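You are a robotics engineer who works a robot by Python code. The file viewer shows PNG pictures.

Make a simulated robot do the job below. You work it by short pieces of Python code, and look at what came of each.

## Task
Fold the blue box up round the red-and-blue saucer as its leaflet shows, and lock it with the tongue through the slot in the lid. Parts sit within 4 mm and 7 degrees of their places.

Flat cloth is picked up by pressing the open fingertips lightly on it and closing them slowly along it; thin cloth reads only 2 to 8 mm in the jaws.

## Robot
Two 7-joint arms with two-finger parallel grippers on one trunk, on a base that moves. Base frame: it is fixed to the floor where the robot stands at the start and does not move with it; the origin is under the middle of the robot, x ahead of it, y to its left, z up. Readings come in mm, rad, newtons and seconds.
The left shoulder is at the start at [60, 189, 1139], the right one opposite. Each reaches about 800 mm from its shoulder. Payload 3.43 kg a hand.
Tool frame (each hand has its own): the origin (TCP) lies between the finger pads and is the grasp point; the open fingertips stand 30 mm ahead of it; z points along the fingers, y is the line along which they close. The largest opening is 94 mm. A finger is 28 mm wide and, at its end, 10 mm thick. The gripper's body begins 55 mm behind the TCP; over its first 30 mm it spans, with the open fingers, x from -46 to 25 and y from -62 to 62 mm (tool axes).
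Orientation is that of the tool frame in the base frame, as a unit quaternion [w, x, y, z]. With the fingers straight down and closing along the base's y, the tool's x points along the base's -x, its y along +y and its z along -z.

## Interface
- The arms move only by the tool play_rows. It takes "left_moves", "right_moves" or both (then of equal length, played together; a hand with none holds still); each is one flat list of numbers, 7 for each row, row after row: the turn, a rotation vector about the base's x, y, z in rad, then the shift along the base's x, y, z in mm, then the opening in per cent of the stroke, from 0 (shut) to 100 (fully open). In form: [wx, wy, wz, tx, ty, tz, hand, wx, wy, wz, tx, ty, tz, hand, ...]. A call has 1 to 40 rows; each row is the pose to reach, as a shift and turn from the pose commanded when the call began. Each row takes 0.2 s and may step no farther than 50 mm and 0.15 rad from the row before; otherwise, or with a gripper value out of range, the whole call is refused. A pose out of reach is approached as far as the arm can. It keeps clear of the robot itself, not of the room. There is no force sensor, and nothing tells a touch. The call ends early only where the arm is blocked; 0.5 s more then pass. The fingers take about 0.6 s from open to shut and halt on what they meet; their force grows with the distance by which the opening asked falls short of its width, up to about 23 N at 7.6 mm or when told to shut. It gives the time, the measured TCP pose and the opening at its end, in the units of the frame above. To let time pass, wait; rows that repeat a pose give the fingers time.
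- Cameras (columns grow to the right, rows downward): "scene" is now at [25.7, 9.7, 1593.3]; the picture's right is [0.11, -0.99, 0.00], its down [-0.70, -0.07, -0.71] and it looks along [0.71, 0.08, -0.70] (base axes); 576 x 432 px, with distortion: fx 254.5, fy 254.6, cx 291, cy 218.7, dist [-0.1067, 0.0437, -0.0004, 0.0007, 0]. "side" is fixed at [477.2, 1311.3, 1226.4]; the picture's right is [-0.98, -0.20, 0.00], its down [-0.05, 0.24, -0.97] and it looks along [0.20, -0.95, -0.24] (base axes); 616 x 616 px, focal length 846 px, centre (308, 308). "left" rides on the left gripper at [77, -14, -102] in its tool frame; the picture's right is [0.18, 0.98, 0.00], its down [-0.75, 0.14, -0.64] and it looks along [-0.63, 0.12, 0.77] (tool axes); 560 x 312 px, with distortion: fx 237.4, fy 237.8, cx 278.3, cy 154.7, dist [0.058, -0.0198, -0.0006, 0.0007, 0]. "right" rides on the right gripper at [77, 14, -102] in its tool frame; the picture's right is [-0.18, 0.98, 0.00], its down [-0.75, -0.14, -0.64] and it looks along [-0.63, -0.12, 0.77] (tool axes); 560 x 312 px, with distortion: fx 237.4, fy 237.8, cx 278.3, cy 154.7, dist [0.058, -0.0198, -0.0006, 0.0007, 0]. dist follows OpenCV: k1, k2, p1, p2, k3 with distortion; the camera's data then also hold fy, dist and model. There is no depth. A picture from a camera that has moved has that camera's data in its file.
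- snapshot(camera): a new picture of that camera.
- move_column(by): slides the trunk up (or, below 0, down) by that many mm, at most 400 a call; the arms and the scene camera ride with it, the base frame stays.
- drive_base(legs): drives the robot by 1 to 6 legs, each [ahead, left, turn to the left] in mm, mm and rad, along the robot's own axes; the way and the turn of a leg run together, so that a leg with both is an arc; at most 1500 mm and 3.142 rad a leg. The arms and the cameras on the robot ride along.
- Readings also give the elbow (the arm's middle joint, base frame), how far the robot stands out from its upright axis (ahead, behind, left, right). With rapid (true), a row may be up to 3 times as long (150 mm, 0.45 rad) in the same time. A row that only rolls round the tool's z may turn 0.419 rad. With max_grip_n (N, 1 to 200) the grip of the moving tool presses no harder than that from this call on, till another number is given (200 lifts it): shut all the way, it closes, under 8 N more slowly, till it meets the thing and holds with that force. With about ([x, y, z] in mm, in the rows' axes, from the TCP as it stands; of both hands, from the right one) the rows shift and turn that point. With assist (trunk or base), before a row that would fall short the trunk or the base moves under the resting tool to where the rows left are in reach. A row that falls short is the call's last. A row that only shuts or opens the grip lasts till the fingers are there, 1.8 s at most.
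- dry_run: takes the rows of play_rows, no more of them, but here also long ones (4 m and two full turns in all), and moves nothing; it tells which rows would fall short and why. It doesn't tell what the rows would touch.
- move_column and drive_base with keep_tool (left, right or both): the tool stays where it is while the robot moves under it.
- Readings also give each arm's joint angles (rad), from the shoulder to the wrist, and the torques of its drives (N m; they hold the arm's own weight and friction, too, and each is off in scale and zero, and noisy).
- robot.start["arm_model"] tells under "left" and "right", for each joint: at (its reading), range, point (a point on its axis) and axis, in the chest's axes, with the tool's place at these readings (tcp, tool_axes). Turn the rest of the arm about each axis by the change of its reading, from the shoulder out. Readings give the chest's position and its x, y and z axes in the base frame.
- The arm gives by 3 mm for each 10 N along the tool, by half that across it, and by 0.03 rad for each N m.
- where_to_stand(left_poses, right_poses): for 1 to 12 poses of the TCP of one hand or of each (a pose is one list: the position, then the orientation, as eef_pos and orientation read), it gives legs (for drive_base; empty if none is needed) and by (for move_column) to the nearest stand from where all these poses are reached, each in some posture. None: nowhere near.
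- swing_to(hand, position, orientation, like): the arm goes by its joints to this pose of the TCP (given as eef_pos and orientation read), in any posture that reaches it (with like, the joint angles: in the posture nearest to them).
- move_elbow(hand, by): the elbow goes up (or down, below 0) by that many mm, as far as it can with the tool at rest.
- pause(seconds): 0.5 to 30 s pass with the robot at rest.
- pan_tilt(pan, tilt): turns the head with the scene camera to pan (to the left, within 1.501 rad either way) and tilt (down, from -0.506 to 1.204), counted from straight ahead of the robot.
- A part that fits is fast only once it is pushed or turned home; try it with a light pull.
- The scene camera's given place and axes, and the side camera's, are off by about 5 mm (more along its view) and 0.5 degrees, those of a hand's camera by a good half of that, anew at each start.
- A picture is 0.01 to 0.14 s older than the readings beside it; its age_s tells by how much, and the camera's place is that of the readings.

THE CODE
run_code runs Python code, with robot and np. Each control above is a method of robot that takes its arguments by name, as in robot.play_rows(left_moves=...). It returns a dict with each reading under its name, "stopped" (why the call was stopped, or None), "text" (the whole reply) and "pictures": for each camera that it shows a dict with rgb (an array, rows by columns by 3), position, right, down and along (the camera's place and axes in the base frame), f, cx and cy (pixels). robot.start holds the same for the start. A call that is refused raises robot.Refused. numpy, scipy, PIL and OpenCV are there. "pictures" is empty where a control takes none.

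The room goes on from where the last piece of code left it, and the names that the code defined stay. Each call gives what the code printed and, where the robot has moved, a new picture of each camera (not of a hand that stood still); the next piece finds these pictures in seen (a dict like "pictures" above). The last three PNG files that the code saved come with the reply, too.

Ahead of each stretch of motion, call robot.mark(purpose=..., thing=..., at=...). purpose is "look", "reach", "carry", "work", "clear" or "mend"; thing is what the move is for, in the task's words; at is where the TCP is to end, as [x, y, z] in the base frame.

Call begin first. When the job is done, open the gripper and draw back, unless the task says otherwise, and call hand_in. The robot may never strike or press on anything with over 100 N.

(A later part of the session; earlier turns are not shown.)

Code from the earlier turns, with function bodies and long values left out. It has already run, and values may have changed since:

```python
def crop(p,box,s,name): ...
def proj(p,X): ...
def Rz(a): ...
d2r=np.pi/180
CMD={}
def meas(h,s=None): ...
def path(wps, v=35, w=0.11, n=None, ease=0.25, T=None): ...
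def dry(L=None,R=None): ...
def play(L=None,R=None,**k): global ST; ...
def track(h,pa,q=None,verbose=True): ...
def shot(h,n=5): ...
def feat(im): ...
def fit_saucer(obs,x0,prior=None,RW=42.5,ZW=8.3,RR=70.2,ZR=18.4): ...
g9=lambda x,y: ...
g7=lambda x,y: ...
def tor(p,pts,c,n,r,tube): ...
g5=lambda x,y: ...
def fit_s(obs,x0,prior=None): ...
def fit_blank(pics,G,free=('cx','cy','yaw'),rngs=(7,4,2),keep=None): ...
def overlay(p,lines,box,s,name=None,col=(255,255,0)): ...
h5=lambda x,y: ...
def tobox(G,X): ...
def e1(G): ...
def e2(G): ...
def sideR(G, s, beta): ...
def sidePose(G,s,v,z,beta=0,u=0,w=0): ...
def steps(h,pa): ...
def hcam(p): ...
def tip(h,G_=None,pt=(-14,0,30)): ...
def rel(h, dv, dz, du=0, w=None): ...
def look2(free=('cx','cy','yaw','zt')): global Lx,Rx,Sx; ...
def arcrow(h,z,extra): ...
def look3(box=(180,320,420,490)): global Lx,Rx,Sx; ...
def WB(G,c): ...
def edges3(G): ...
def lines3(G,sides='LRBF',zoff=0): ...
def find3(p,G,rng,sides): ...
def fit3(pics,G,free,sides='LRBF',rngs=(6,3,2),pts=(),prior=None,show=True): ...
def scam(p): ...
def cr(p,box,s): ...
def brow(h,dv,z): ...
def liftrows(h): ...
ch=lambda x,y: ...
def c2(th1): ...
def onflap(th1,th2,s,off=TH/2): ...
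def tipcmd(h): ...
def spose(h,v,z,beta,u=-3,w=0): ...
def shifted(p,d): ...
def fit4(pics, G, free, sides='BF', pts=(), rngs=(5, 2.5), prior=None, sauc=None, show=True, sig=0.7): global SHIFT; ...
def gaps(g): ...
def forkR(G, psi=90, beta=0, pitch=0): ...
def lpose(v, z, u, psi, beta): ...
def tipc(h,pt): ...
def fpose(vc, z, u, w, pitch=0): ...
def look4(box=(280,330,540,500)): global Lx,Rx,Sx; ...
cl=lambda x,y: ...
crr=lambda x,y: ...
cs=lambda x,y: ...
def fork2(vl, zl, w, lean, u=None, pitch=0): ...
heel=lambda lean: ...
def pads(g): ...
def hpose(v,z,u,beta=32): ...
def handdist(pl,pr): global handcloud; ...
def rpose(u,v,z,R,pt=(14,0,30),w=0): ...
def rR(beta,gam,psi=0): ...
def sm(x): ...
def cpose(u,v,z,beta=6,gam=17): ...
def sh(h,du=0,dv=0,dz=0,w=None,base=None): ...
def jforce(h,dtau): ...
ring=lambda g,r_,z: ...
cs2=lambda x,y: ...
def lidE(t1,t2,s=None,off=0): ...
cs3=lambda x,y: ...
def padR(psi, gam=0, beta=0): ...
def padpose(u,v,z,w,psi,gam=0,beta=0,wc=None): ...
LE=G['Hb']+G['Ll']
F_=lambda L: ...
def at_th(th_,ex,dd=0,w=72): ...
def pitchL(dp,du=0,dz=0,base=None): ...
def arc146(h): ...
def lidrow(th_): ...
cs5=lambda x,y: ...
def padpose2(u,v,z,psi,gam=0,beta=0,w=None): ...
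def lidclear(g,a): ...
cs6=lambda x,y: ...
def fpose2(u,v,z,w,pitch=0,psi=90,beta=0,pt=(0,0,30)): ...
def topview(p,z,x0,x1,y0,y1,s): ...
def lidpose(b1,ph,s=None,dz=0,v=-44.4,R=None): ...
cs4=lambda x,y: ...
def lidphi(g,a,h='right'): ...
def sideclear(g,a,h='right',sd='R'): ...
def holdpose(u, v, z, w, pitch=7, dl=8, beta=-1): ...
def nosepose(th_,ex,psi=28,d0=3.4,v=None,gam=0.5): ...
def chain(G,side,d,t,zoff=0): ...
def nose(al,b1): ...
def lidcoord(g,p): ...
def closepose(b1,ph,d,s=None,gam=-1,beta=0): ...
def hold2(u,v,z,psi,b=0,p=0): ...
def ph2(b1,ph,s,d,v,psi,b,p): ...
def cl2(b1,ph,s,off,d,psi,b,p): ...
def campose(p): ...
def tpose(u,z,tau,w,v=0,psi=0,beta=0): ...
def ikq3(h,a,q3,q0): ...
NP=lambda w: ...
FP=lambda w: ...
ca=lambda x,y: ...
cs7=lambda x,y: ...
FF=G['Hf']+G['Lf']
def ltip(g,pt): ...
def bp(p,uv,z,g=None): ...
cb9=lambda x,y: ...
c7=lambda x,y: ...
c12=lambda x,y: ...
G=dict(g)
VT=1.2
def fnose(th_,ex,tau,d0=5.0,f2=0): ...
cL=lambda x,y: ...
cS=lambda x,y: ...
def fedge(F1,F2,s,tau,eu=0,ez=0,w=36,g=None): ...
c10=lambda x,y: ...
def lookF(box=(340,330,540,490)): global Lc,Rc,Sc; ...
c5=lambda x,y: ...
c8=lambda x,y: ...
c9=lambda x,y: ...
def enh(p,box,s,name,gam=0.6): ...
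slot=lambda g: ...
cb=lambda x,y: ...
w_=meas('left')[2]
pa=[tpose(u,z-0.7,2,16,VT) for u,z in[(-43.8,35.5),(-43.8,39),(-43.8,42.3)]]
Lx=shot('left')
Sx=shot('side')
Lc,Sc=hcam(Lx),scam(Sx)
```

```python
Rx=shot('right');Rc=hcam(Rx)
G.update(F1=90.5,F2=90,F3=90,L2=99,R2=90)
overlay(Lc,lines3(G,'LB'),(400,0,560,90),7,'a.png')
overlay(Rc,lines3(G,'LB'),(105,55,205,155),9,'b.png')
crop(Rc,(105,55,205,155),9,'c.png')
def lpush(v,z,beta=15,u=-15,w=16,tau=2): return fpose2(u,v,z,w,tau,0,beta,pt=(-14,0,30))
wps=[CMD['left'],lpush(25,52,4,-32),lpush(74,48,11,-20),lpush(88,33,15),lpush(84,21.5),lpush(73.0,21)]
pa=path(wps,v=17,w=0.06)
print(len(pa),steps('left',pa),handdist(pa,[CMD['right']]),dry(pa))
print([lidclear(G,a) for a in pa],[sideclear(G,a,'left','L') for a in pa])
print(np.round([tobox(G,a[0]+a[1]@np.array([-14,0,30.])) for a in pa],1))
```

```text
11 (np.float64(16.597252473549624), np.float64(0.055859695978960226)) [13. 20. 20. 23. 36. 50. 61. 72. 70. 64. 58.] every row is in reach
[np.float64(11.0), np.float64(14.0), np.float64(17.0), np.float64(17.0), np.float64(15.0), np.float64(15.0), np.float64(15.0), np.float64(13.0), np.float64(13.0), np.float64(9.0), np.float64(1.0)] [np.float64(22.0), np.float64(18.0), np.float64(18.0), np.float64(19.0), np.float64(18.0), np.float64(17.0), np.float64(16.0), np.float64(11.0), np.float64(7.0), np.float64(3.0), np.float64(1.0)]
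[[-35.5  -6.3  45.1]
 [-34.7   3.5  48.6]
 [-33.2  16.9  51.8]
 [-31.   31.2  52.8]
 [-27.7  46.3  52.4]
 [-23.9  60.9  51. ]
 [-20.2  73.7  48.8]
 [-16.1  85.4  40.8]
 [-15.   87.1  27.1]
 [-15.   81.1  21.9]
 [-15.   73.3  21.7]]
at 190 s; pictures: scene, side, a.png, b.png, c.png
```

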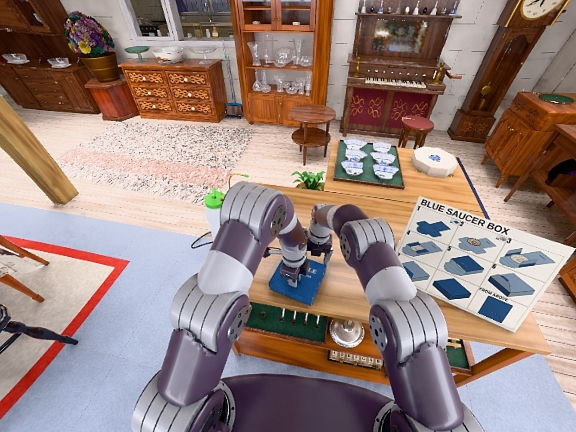

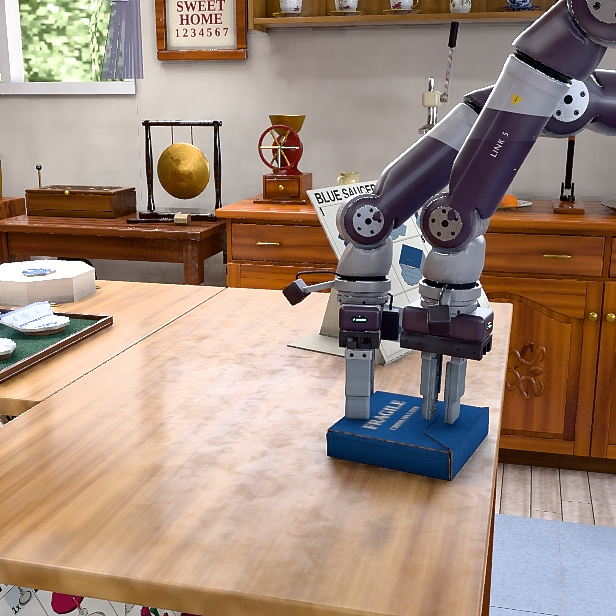

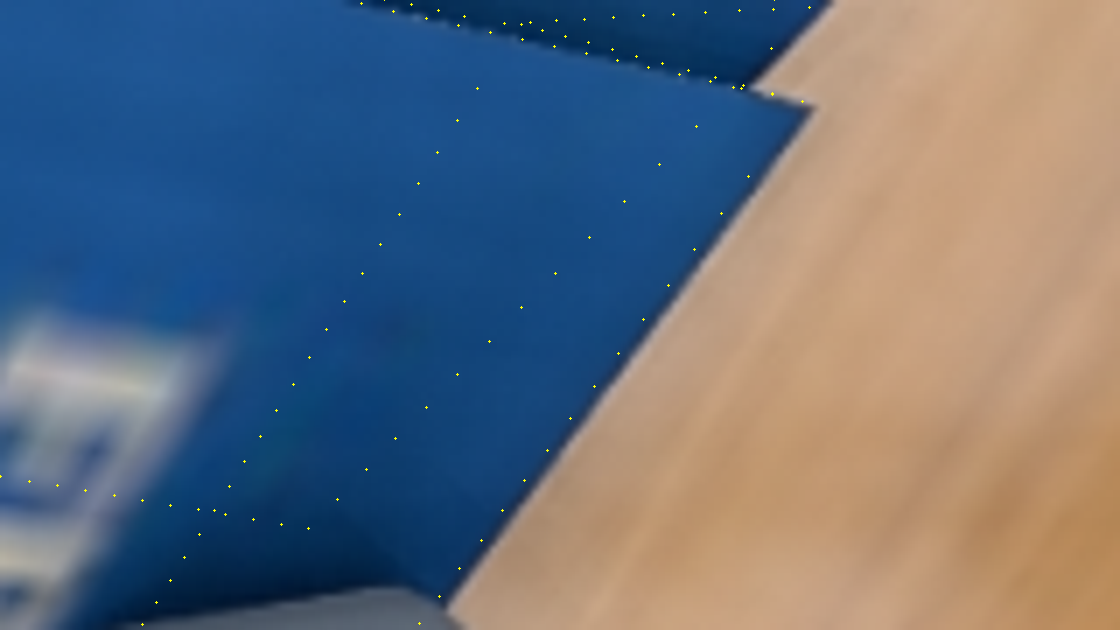

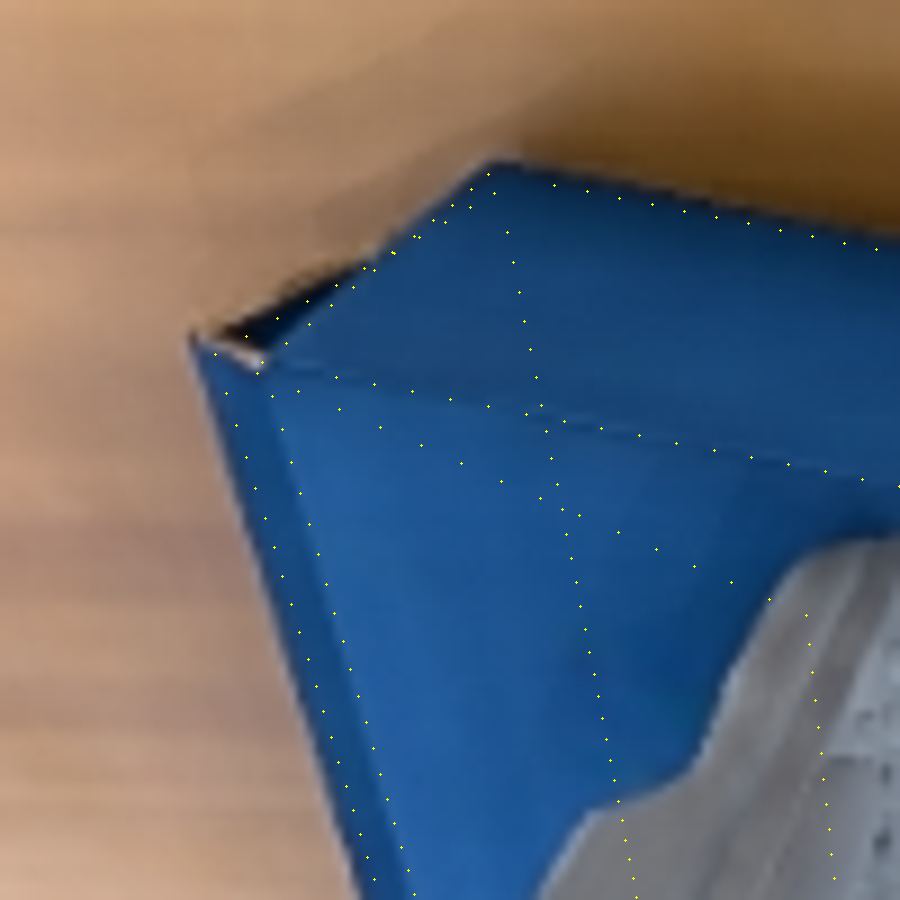

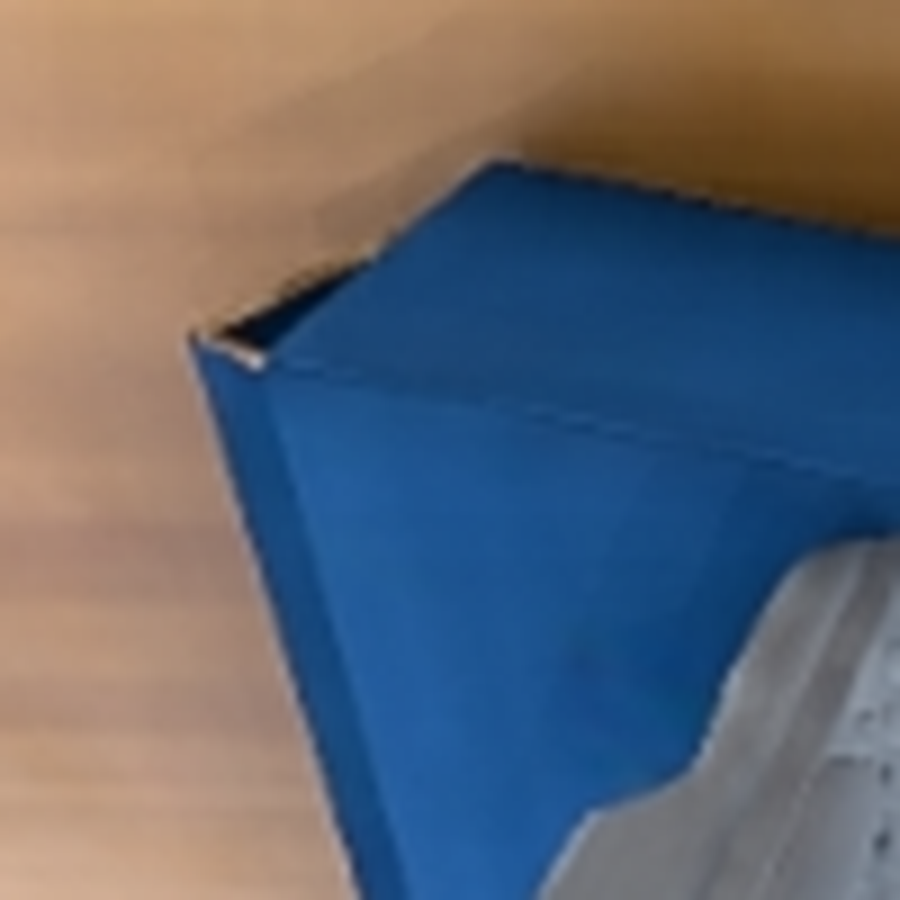

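```python
wps=[CMD['left'],lpush(25,52,4,-32),lpush(74,48,11,-20),lpush(88,33,15),lpush(83,21.3)]
pa=path(wps,v=17,w=0.06)
robot.mark(purpose='reach',thing='left side wall of the blue box',at=[float(x) for x in pa[-1][0]])
play(pa)
pa=[lpush(v,21) for v in(80,77,74.6,73.0)]
robot.mark(purpose='work',thing='left side wall of the blue box, pushed upright',at=[float(x) for x in pa[-1][0]])
play(pa);lookF();print(tip('left',G,(-14,0,30)),tip('right',G,(0,0,0)))
crop(Rc,(90,45,210,185),7,'b.png');crop(Lc,(80,0,480,220),3,'a.png')
```

```text
left t 192.5 pos [568.7 454.5 865.2] err [-0.4  1.3 -2.5] rot err deg [ 0.   -0.12 -0.13] w 15.9 q [0.024, 1.035, 0.0, 1.531, 0.422, 0.672, -2.253] tau [0.14, -15.8, -7.79, -3.07, 0.26, 0.15, -0.08]
left t 193.6 pos [565.7 445.8 866.9] err [-0.8  2.3 -0.5] rot err deg [ 0.15 -0.29 -0.02] w 15.9 q [0.003, 1.021, 0.007, 1.548, 0.431, 0.653, -2.243] tau [-0.54, -15.14, -7.83, -3.39, 0.42, 0.38, -0.08]
[-16.28119921  75.38423575  21.08398935] [ 74.47073737 -20.51150351  57.9       ]
at 194 s; pictures: scene, left, side, c.png, b.png, a.png
```

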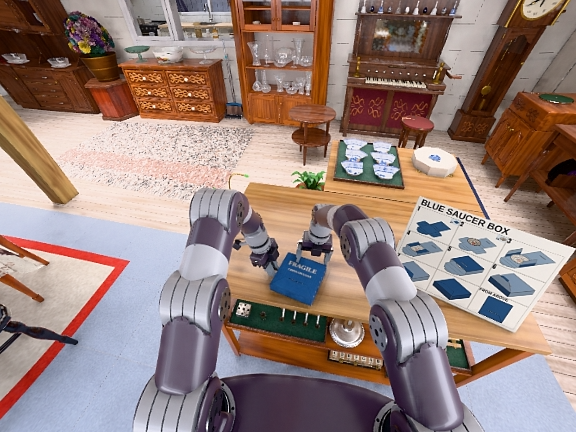

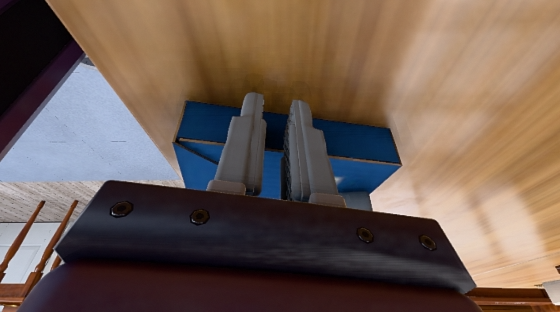

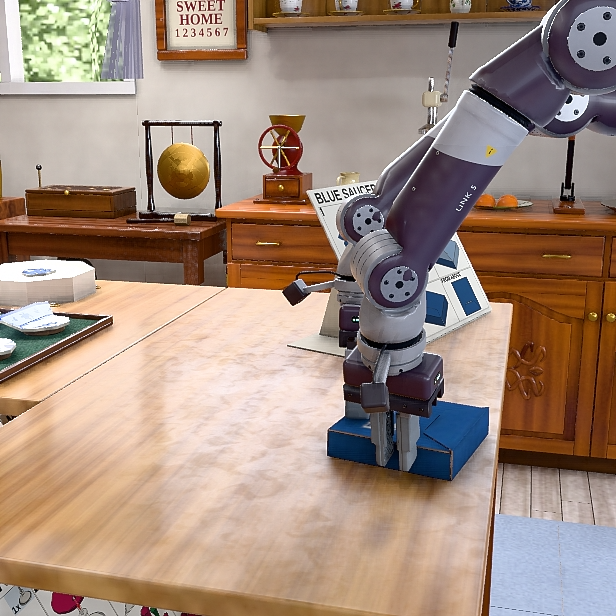

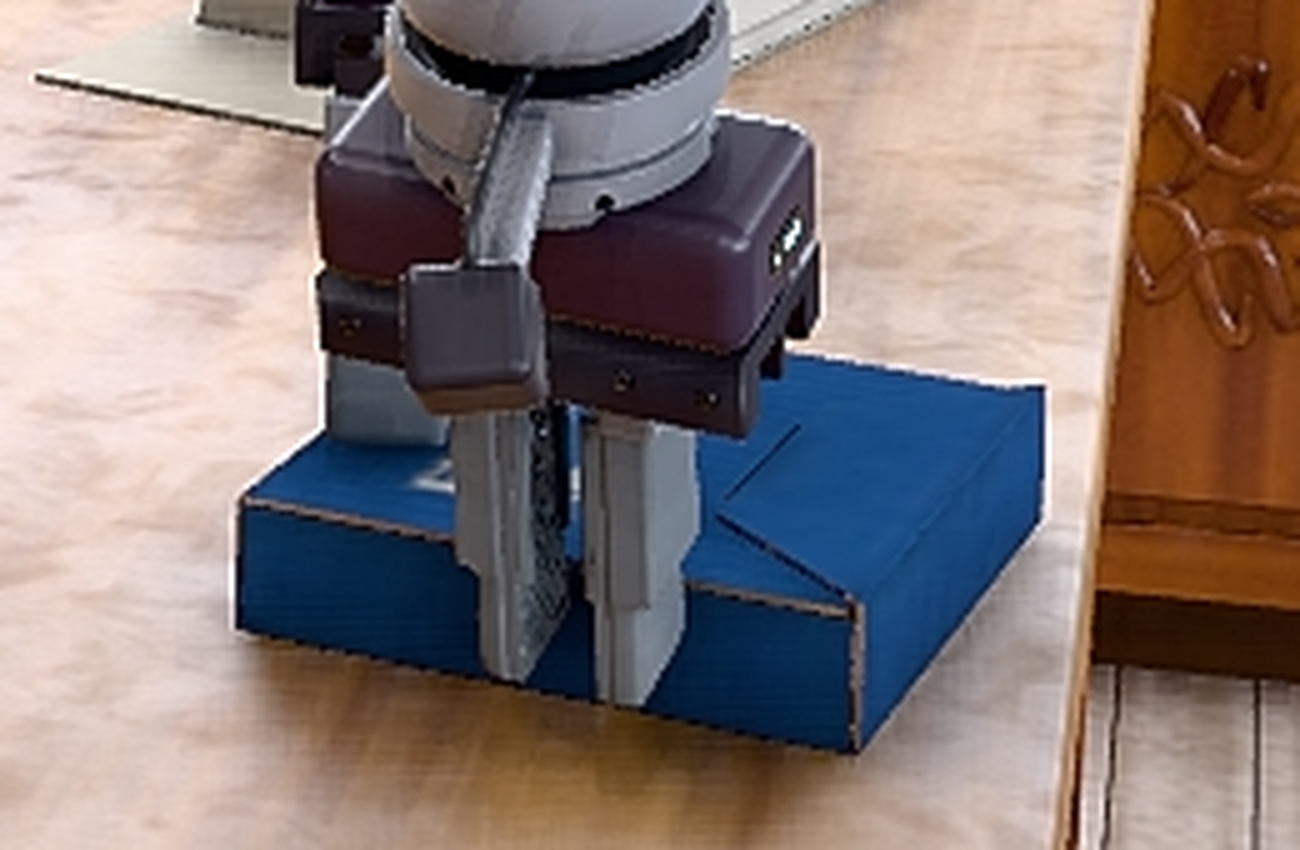

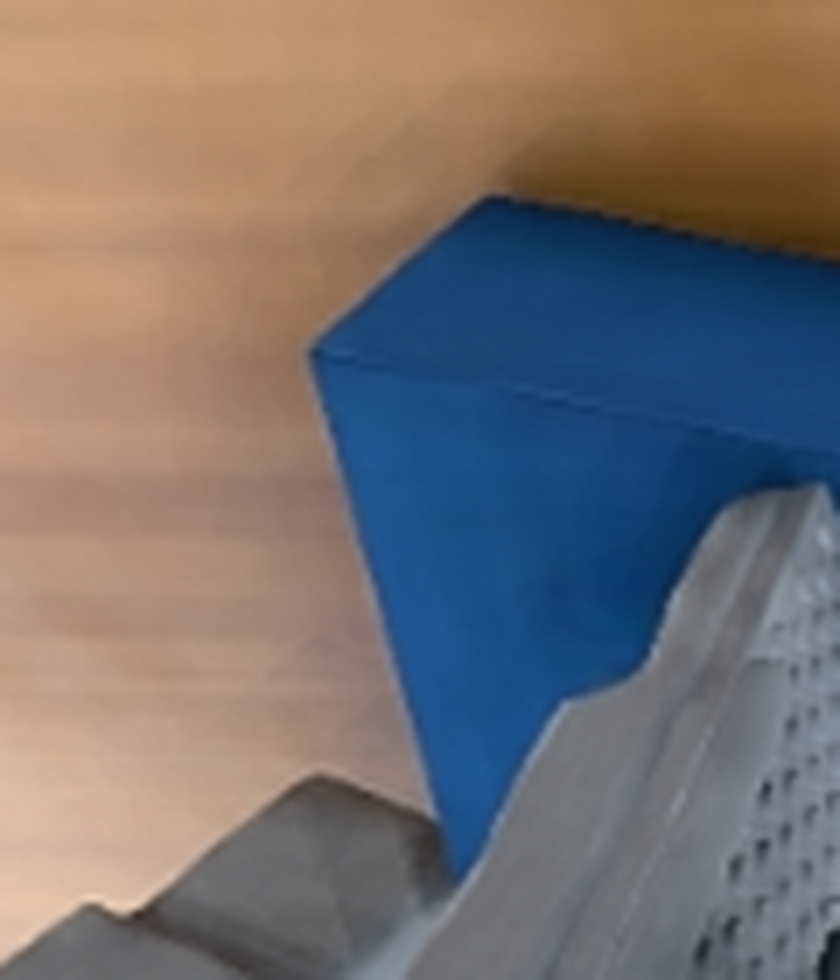

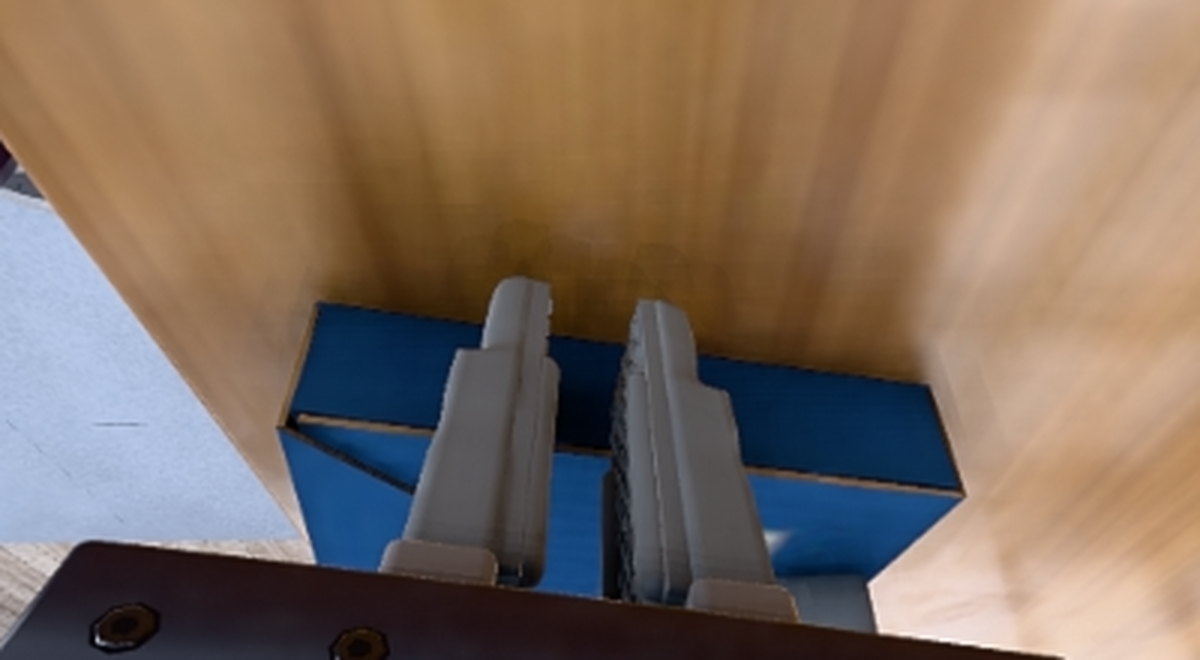

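```python
play([lpush(v,21) for v in(71.8,71.0)]);print(tip('left',G,(-14,0,30)))
crop(hcam(shot('left')),(150,80,430,190),5,'c.png')
pa=[lpush(v,z) for v,z in[(73,21),(76,21),(80,21.5),(86,23),(92,26)]]
robot.mark(purpose='clear',thing='left side wall of the blue box',at=[float(x) for x in pa[-1][0]])
play(pa);Lx=shot('left');Rx=shot('right');Sx=shot('side');Lc,Rc,Sc=hcam(Lx),hcam(Rx),scam(Sx)
crop(Rc,(90,45,210,185),7,'b.png');crop(Lc,(150,80,430,200),5,'a.png')
```

```text
left t 194.3 pos [566.6 442.8 866.8] err [ 0.6  1.2 -0.6] rot err deg [ 0.15 -0.29 -0.02] w 15.9 q [-0.002, 1.021, 0.007, 1.546, 0.431, 0.654, -2.238] tau [-0.69, -15.13, -7.68, -2.97, 0.56, 0.29, -0.1]
[-14.65089087  72.7098957   20.98398935]
left t 195.8 pos [570.8 461.9 871.3] err [-0.5 -0.  -1.1] rot err deg [-0.03 -0.27 -0.04] w 15.9 q [0.04, 1.028, -0.002, 1.518, 0.41, 0.691, -2.251] tau [-0.49, -15.28, -8.11, -3.78, 0.17, 0.2, 0.01]
at 196 s; pictures: scene, left, side, c.png, b.png, a.png
```

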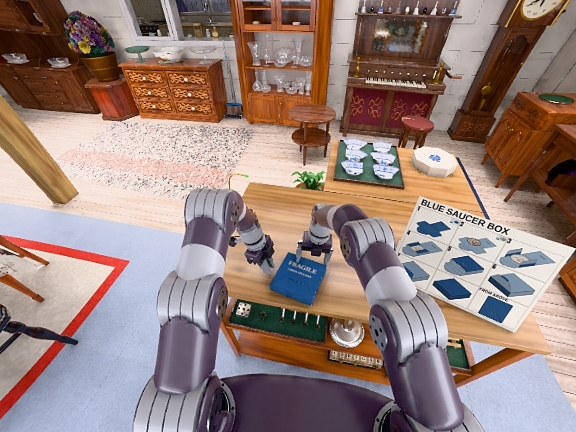

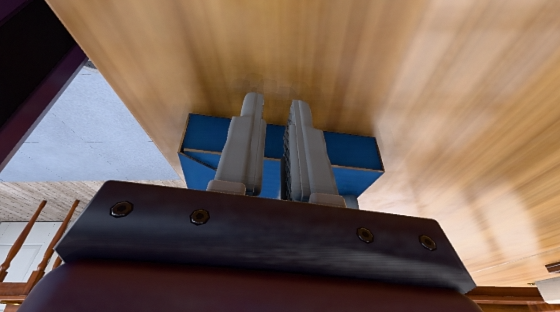

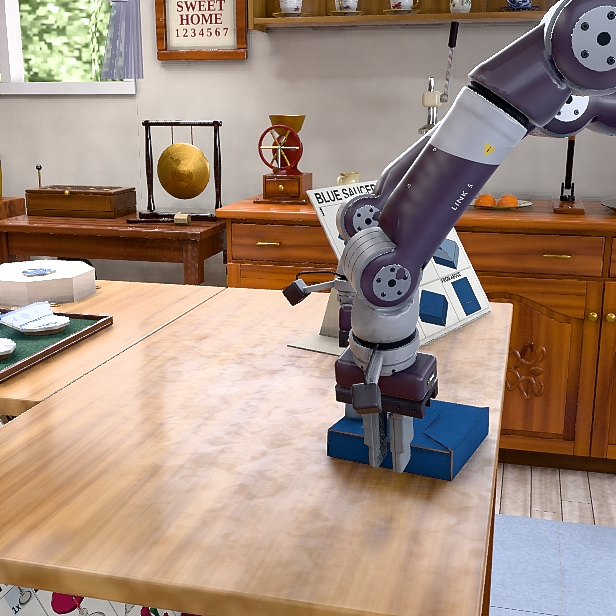

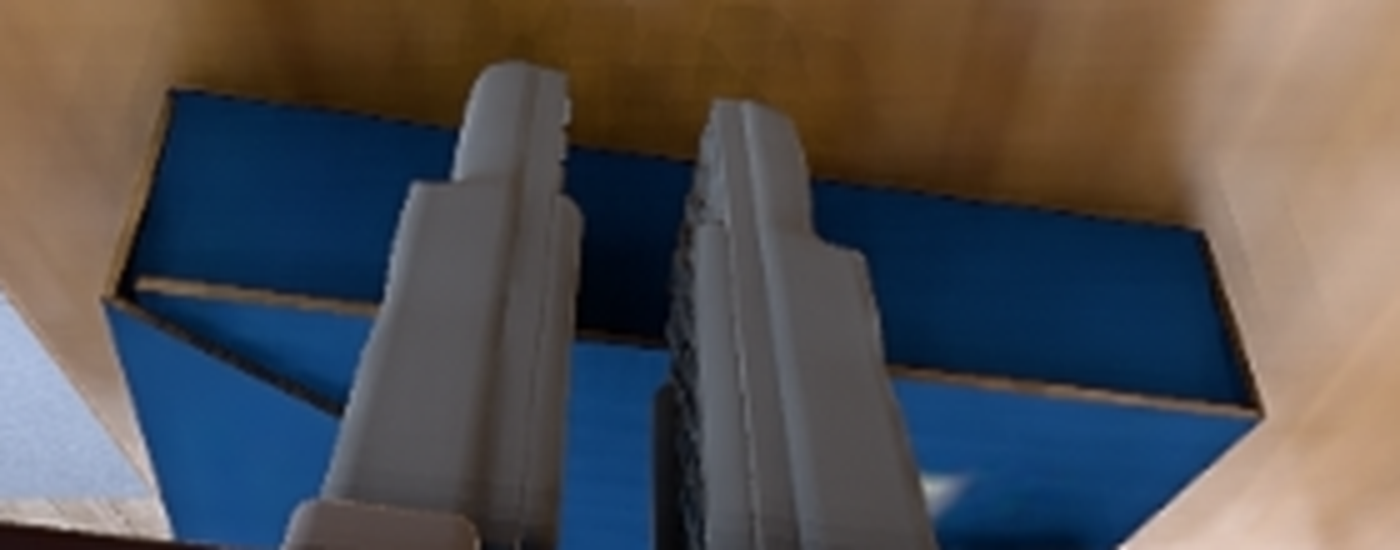

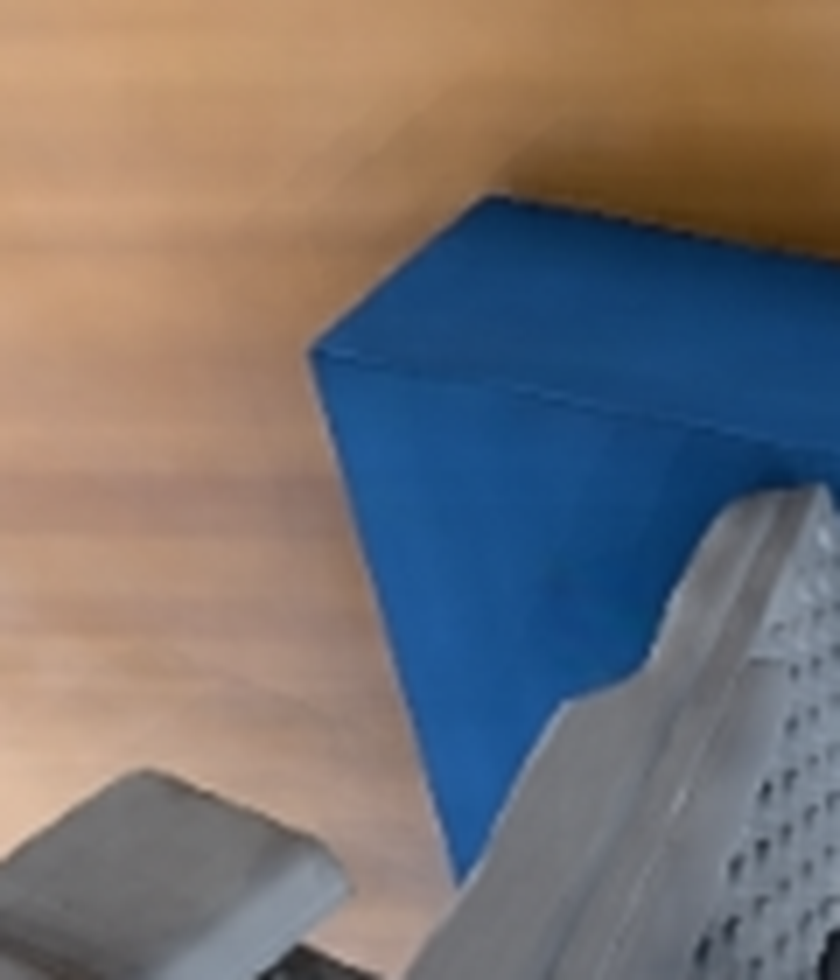

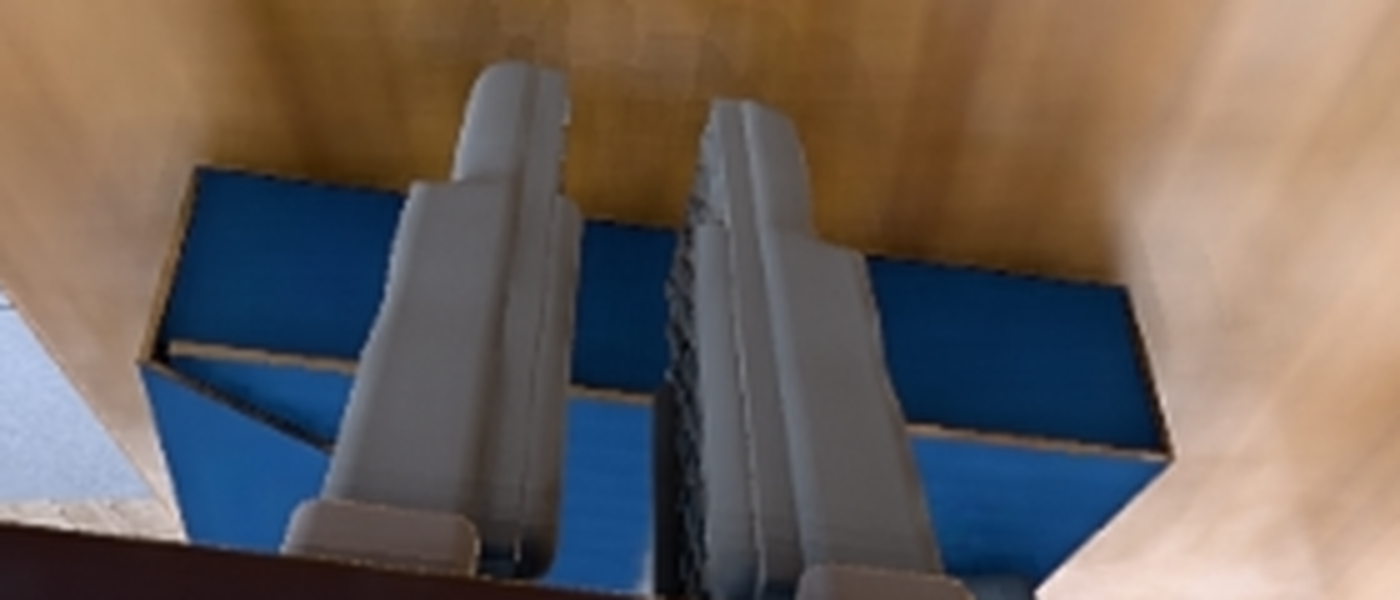

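```python
G.update(L1=92,L2=88)
def camat(h,pose,ref):
    q=dict(ref);q['tcp']=pose[0];q['Rt']=pose[1];return hcam(q)
for du,dv,dz in[(0,0,0),(0,-30,60),(-10,-50,70),(-30,-55,80)]:
    c=camat('right',sh('right',du,dv,dz),Rx)
    print((du,dv,dz),'cam',tobox(G,c['position']).round(),proj(c,WB(G,[(75,75,33),(75,75,0),(75,-75,33),(75,-75,0),(-75,-75,33),(-75,75,33)])).round().tolist())
crop(Rc,(0,0,560,312),2,'b.png')
wps=[CMD['right'],sh('right',3,0,14),sh('right',2,-12,42),sh('right',-12,-50,72)]
pa=path(wps,v=15,w=0.06);print(len(pa),steps('right',pa),handdist([CMD['left']],pa),dry(None,pa));track('right',pa)
```

```text
(0, 0, 0) cam [159. -17. 152.] [[122.0, 99.0], [150.0, 76.0], [370.0, 143.0], [361.0, 114.0], [312.0, 255.0], [165.0, 232.0]]
(0, -30, 60) cam [159. -47. 212.] [[127.0, 54.0], [148.0, 40.0], [318.0, 90.0], [317.0, 73.0], [287.0, 203.0], [163.0, 182.0]]
(-10, -50, 70) cam [149. -67. 222.] [[103.0, 30.0], [128.0, 20.0], [297.0, 68.0], [298.0, 53.0], [272.0, 188.0], [148.0, 168.0]]
(-30, -55, 80) cam [129. -72. 232.] [[95.0, -5.0], [121.0, -11.0], [296.0, 36.0], [297.0, 24.0], [271.0, 171.0], [144.0, 149.0]]
8 (np.float64(14.968784787453163), np.float64(7.250918603762788e-18)) [ 74.  75.  78.  82.  88.  96. 104. 109.] every row is in reach
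0 [-0.32  1.09  0.2   0.95  0.12  0.88 -2.93] err 0.0 leaf 207 (13)
1 [-0.31  1.07  0.19  0.96  0.12  0.9  -2.93] err 0.0 leaf 208 (13)
2 [-0.31  1.03  0.2   0.99  0.12  0.91 -2.94] err 0.0 leaf 206 (13)
3 [-0.29  0.98  0.21  1.03  0.12  0.91 -2.95] err 0.0 leaf 202 (13)
4 [-0.28  0.93  0.22  1.07  0.12  0.9  -2.96] err 0.0 leaf 197 (13)
5 [-0.27  0.87  0.24  1.13  0.12  0.88 -2.98] err 0.0 leaf 191 (13)
6 [-0.26  0.82  0.26  1.18  0.12  0.86 -2.99] err 0.0 leaf 185 (13)
7 [-0.25  0.79  0.29  1.2   0.13  0.86 -3.  ] err 0.0 leaf 182 (13)
7 [-0.25  0.79  0.29  1.2   0.13  0.86 -3.  ] err 0.0 leaf 182 (13)
min leaf 182 max err 0.0
at 196 s; pictures: scene, side, b.png
```

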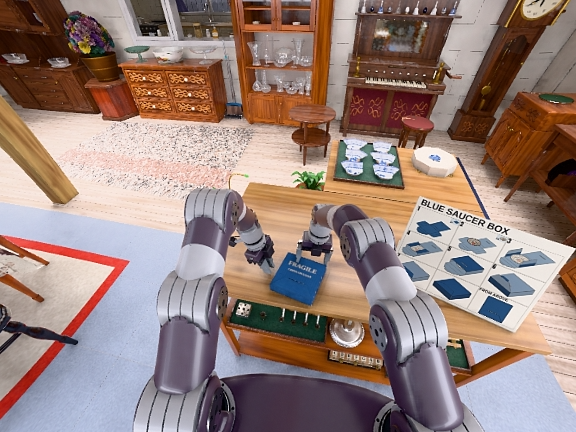

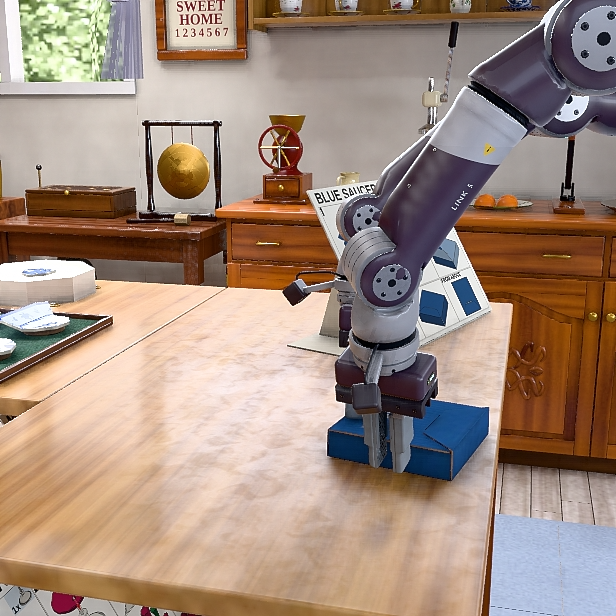

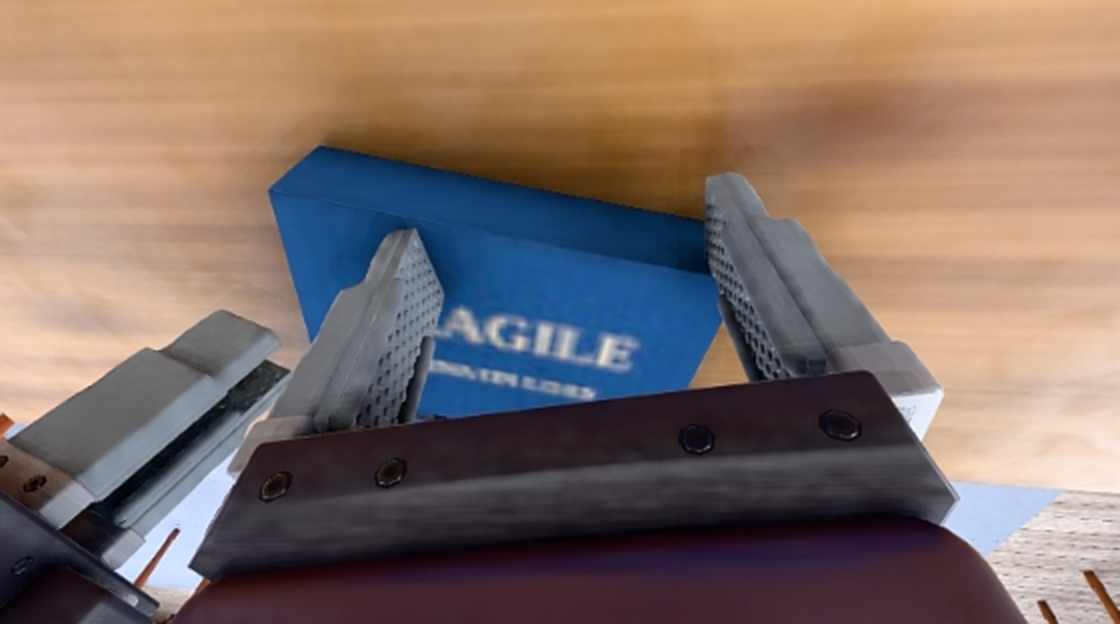

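```python
def turn(a,deg): return (a[0],Rz(deg*d2r)@a[1],a[2])
best=None
for sg in(1,-1):
    wps=[CMD['right'],sh('right',3,0,13),turn(sh('right',3,-14,40),sg*2),turn(sh('right',-4,-80,68,w=94),sg*10)]
    pa=path(wps,v=17,w=0.08,T=[1.3,1.8,3.6]);r=track('right',pa[-1:],verbose=True)
    c=camat('right',pa[-1],Rx);print(sg,tobox(G,c['position']).round(),proj(c,WB(G,[(75,75,33),(75,75,0),(75,-75,33),(75,-75,0),(-75,-75,33),(-75,75,33)])).round().tolist())
print(CMD['right'][2])
```

```text
0 [-0.25  1.01 -0.21  1.55 -0.02  0.79 -3.  ] err 28.1 leaf 149 (13)
0 [-0.25  1.01 -0.21  1.55 -0.02  0.79 -3.  ] err 28.1 leaf 149 (13)
min leaf 149 max err 28.1
1 [152. -82. 220.] [[49.0, -16.0], [82.0, -22.0], [260.0, 64.0], [266.0, 50.0], [227.0, 182.0], [92.0, 144.0]]
0 [-0.19  0.76  0.29  1.27  0.13  0.8  -2.89] err 0.0 leaf 152 (13)
0 [-0.19  0.76  0.29  1.27  0.13  0.8  -2.89] err 0.0 leaf 152 (13)
min leaf 152 max err 0.0
-1 [ 154. -112.  220.] [[83.0, 71.0], [107.0, 58.0], [257.0, 75.0], [263.0, 60.0], [268.0, 193.0], [151.0, 188.0]]
88
at 196 s; pictures: none, as the robot has not moved
```

```python
print(steps('right',pa),dry(None,pa))
robot.mark(purpose='clear',thing='lid of the blue box',at=[float(x) for x in pa[-1][0]])
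play(None,pa);Lx=shot('left');Rx=shot('right');Sx=shot('side');Lc,Rc,Sc=hcam(Lx),hcam(Rx),scam(Sx)
crop(Rc,(60,30,320,220),5,'b.png');crop(Lc,(150,80,430,200),5,'a.png');crop(Sc,(310,380,510,490),6,'c.png')
```

```text
(np.float64(18.88576118932672), np.float64(0.03650305136195139)) every row is in reach
right t 198.0 pos [599.4 232.3 940.1] err [-0.4  0.9 -0.9] rot err deg [-0.    0.07  0.08] w 92.0 q [-0.194, 0.75, 0.304, 1.265, 0.129, 0.799, -2.892] tau [-0.02, -16.51, -9.52, -4.53, -0.03, 0.13, 0.04]
at 198 s; pictures: scene, right, side, b.png, a.png, c.png
```

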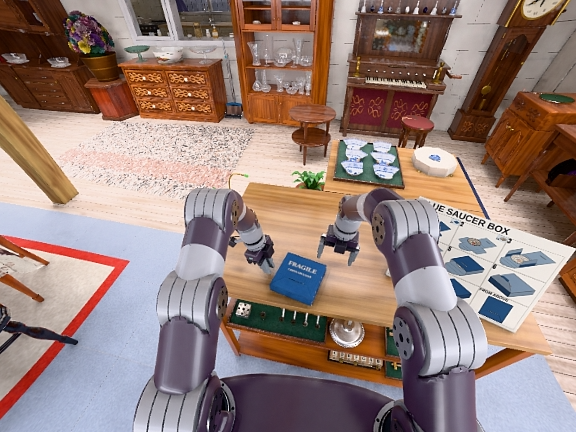

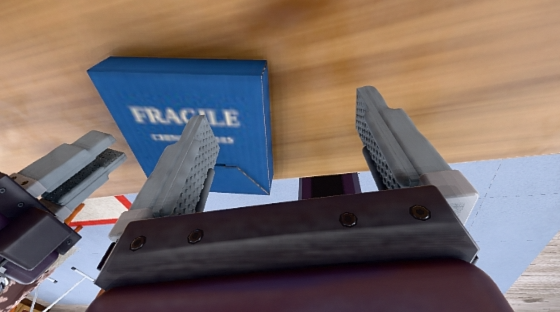

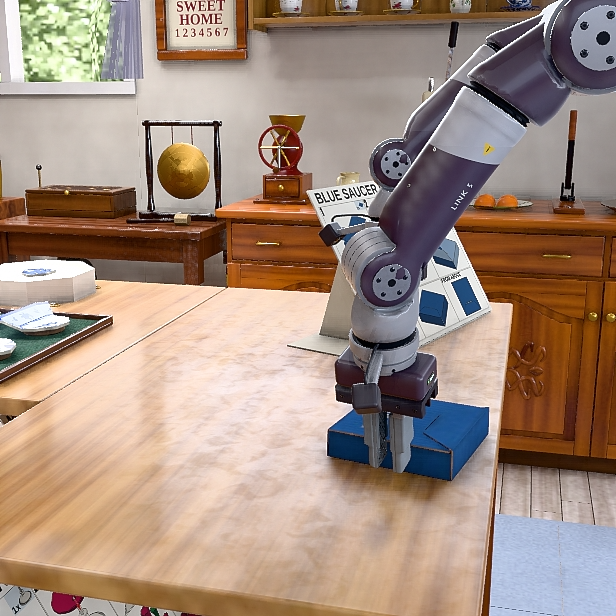

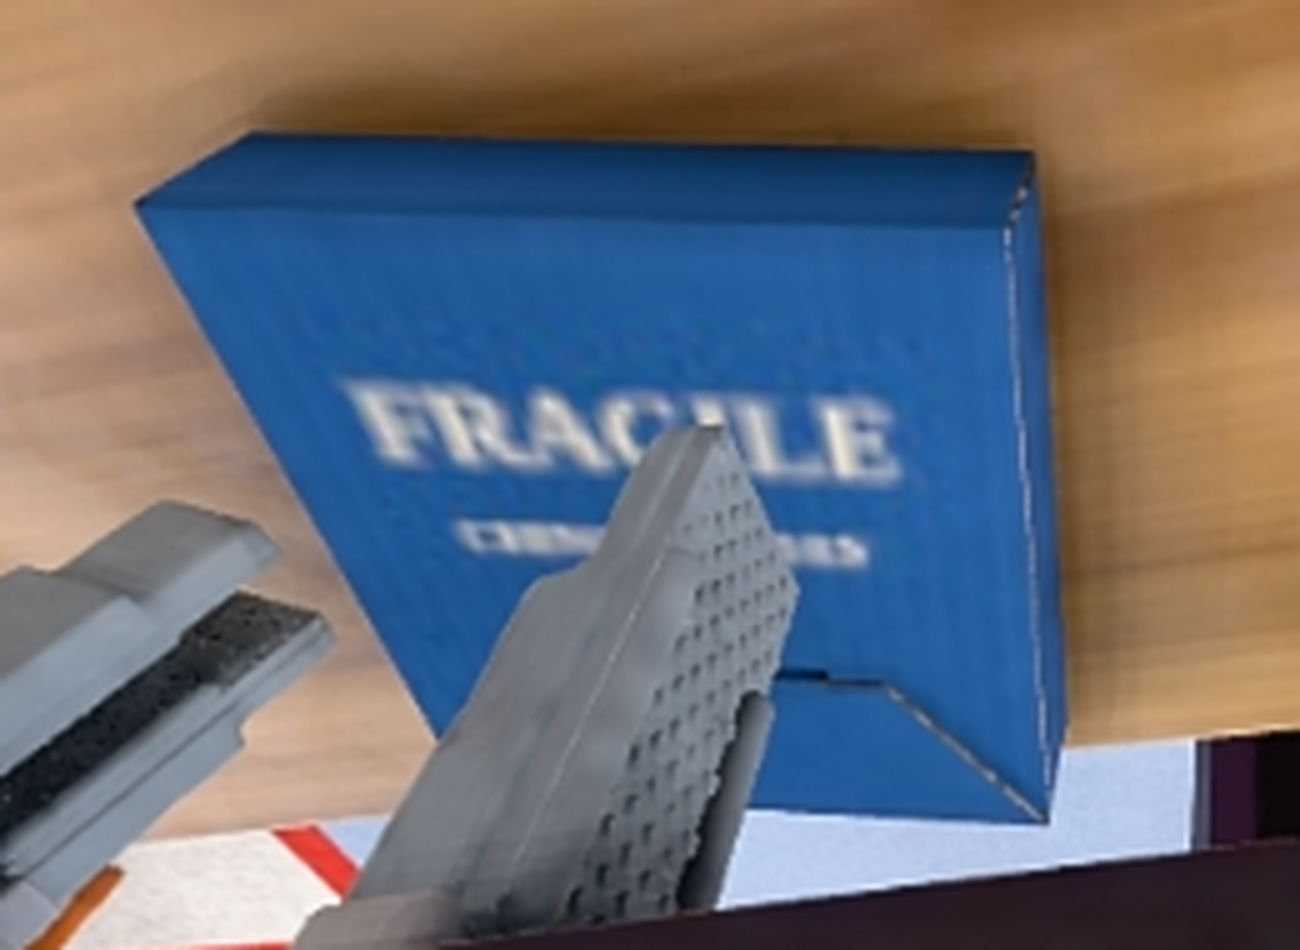

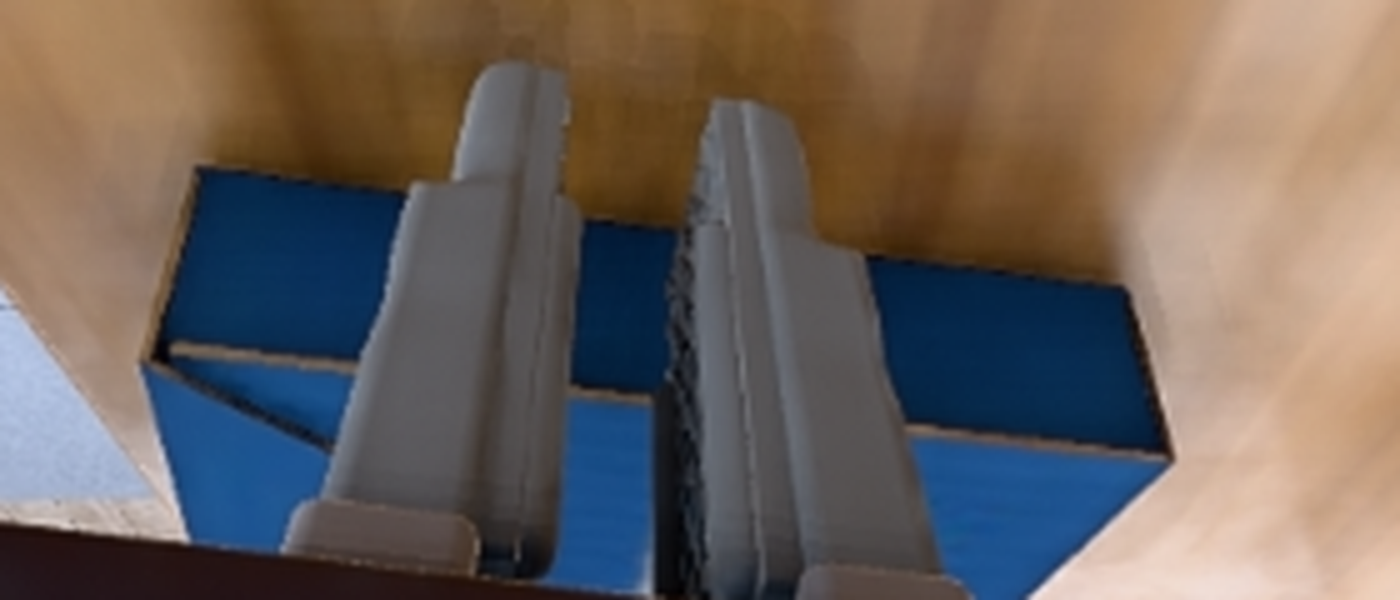

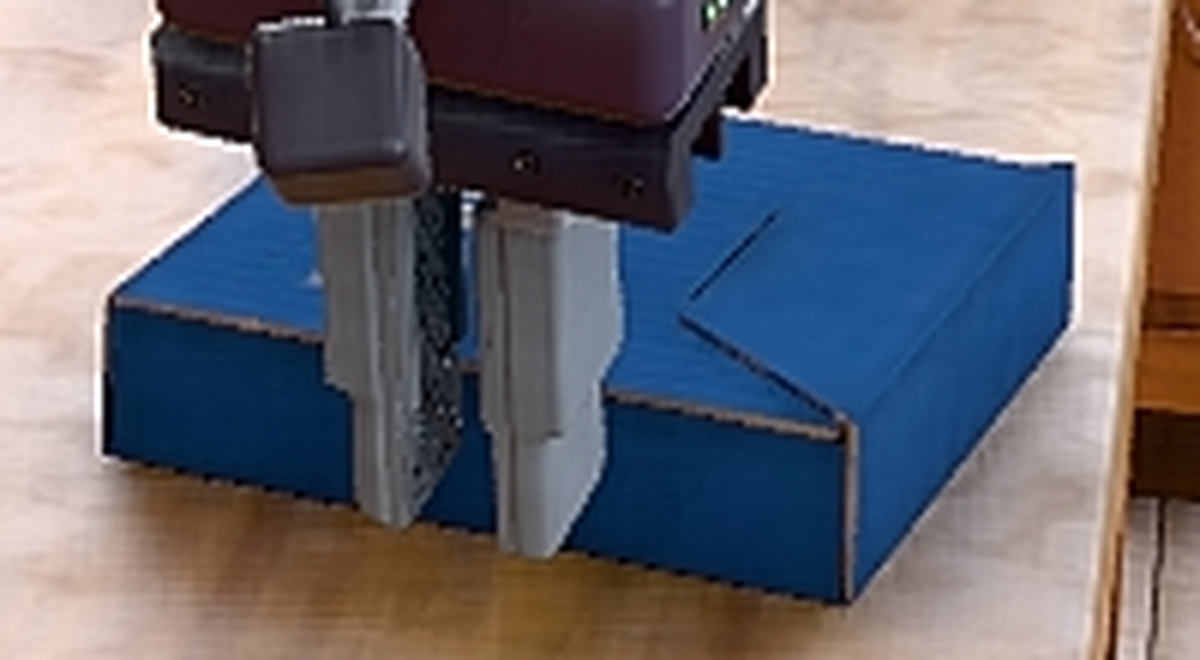

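```python
cr5=lambda x,y:np.array((60+x/5-.5,30+y/5-.5)); cl5=lambda x,y:np.array((150+x/5-.5,80+y/5-.5)); cs6=lambda x,y:np.array((310+x/6-.5,380+y/6-.5))
Hb,Hf,Wb,Wf,Wn=[G[k] for k in('Hb','Hf','Wb','Wf','Wn')]
pts=[(Rc,'B',(Hb,-Wb),cr5(1007,230)),(Rc,'B',(Hb,Wb),cr5(140,207)),(Rc,'B',(0.01,-Wb),cr5(1030,156)),(Rc,'B',(0.01,Wb),cr5(252,135)),(Rc,'F',(Hf,-Wf),cr5(1044,820)),(Rc,'F',(FF,-Wn),cr5(886,685)),
 (Lc,'F',(Hf,Wf),cl5(146,360)),(Lc,'F',(0.01,Wf),cl5(191,169)),(Lc,'B',(LE,Wb),cl5(170,347)),(Lc,'B',(Hb,Wb),cl5(1167,456)),(Lc,'B',(0.01,Wb),cl5(1129,289)),
 (Sc,'F',(Hf,Wf),cs6(852,423)),(Sc,'F',(0.01,Wf),cs6(848,600)),(Sc,'F',(FF,Wn),cs6(682,319)),(Sc,'B',(Hb,Wb),cs6(111,300)),(Sc,'B',(0.01,Wb),cs6(107,454))]
g=fit4([Lc,Rc,Sc],G,('cx','cy','yaw','B1','B2','F1','F2'),'',pts,(2,))
print('lid front',np.round(chain(g,'B',LE,0),1),'flap end',np.round(chain(g,'F',FF,0),1))
enh(Lc,(360,128,392,180),18,'a.png',0.6);enh(Lc,(170,105,202,160),18,'b.png',0.6);enh(Rc,(245,50,285,200),7,'c.png',0.8)
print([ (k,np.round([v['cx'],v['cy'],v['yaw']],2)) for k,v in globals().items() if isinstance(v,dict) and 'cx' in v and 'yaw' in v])
```

```text
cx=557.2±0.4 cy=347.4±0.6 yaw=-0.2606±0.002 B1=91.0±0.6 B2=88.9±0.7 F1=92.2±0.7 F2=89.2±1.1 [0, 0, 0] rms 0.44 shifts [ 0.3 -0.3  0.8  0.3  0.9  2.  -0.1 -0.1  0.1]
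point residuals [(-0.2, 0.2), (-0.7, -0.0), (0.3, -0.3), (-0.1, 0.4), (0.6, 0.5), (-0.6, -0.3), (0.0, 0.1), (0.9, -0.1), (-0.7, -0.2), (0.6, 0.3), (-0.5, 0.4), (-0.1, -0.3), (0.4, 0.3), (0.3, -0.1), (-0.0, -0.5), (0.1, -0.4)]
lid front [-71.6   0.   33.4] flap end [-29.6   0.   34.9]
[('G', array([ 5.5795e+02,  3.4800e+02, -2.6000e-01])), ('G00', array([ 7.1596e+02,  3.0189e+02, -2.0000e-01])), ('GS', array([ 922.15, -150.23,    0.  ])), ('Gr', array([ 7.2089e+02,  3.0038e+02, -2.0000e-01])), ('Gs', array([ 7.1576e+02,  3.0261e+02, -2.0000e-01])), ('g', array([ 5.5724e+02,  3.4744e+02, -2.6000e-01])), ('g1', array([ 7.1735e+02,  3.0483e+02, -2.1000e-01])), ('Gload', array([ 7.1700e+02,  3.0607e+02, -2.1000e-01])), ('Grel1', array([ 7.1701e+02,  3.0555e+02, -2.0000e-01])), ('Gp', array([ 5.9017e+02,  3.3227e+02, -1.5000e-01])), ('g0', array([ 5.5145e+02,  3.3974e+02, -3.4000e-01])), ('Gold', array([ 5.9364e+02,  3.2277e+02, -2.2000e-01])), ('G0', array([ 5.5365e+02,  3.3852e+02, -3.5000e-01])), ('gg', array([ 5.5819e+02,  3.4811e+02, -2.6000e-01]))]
at 198 s; pictures: a.png, b.png, c.png
```

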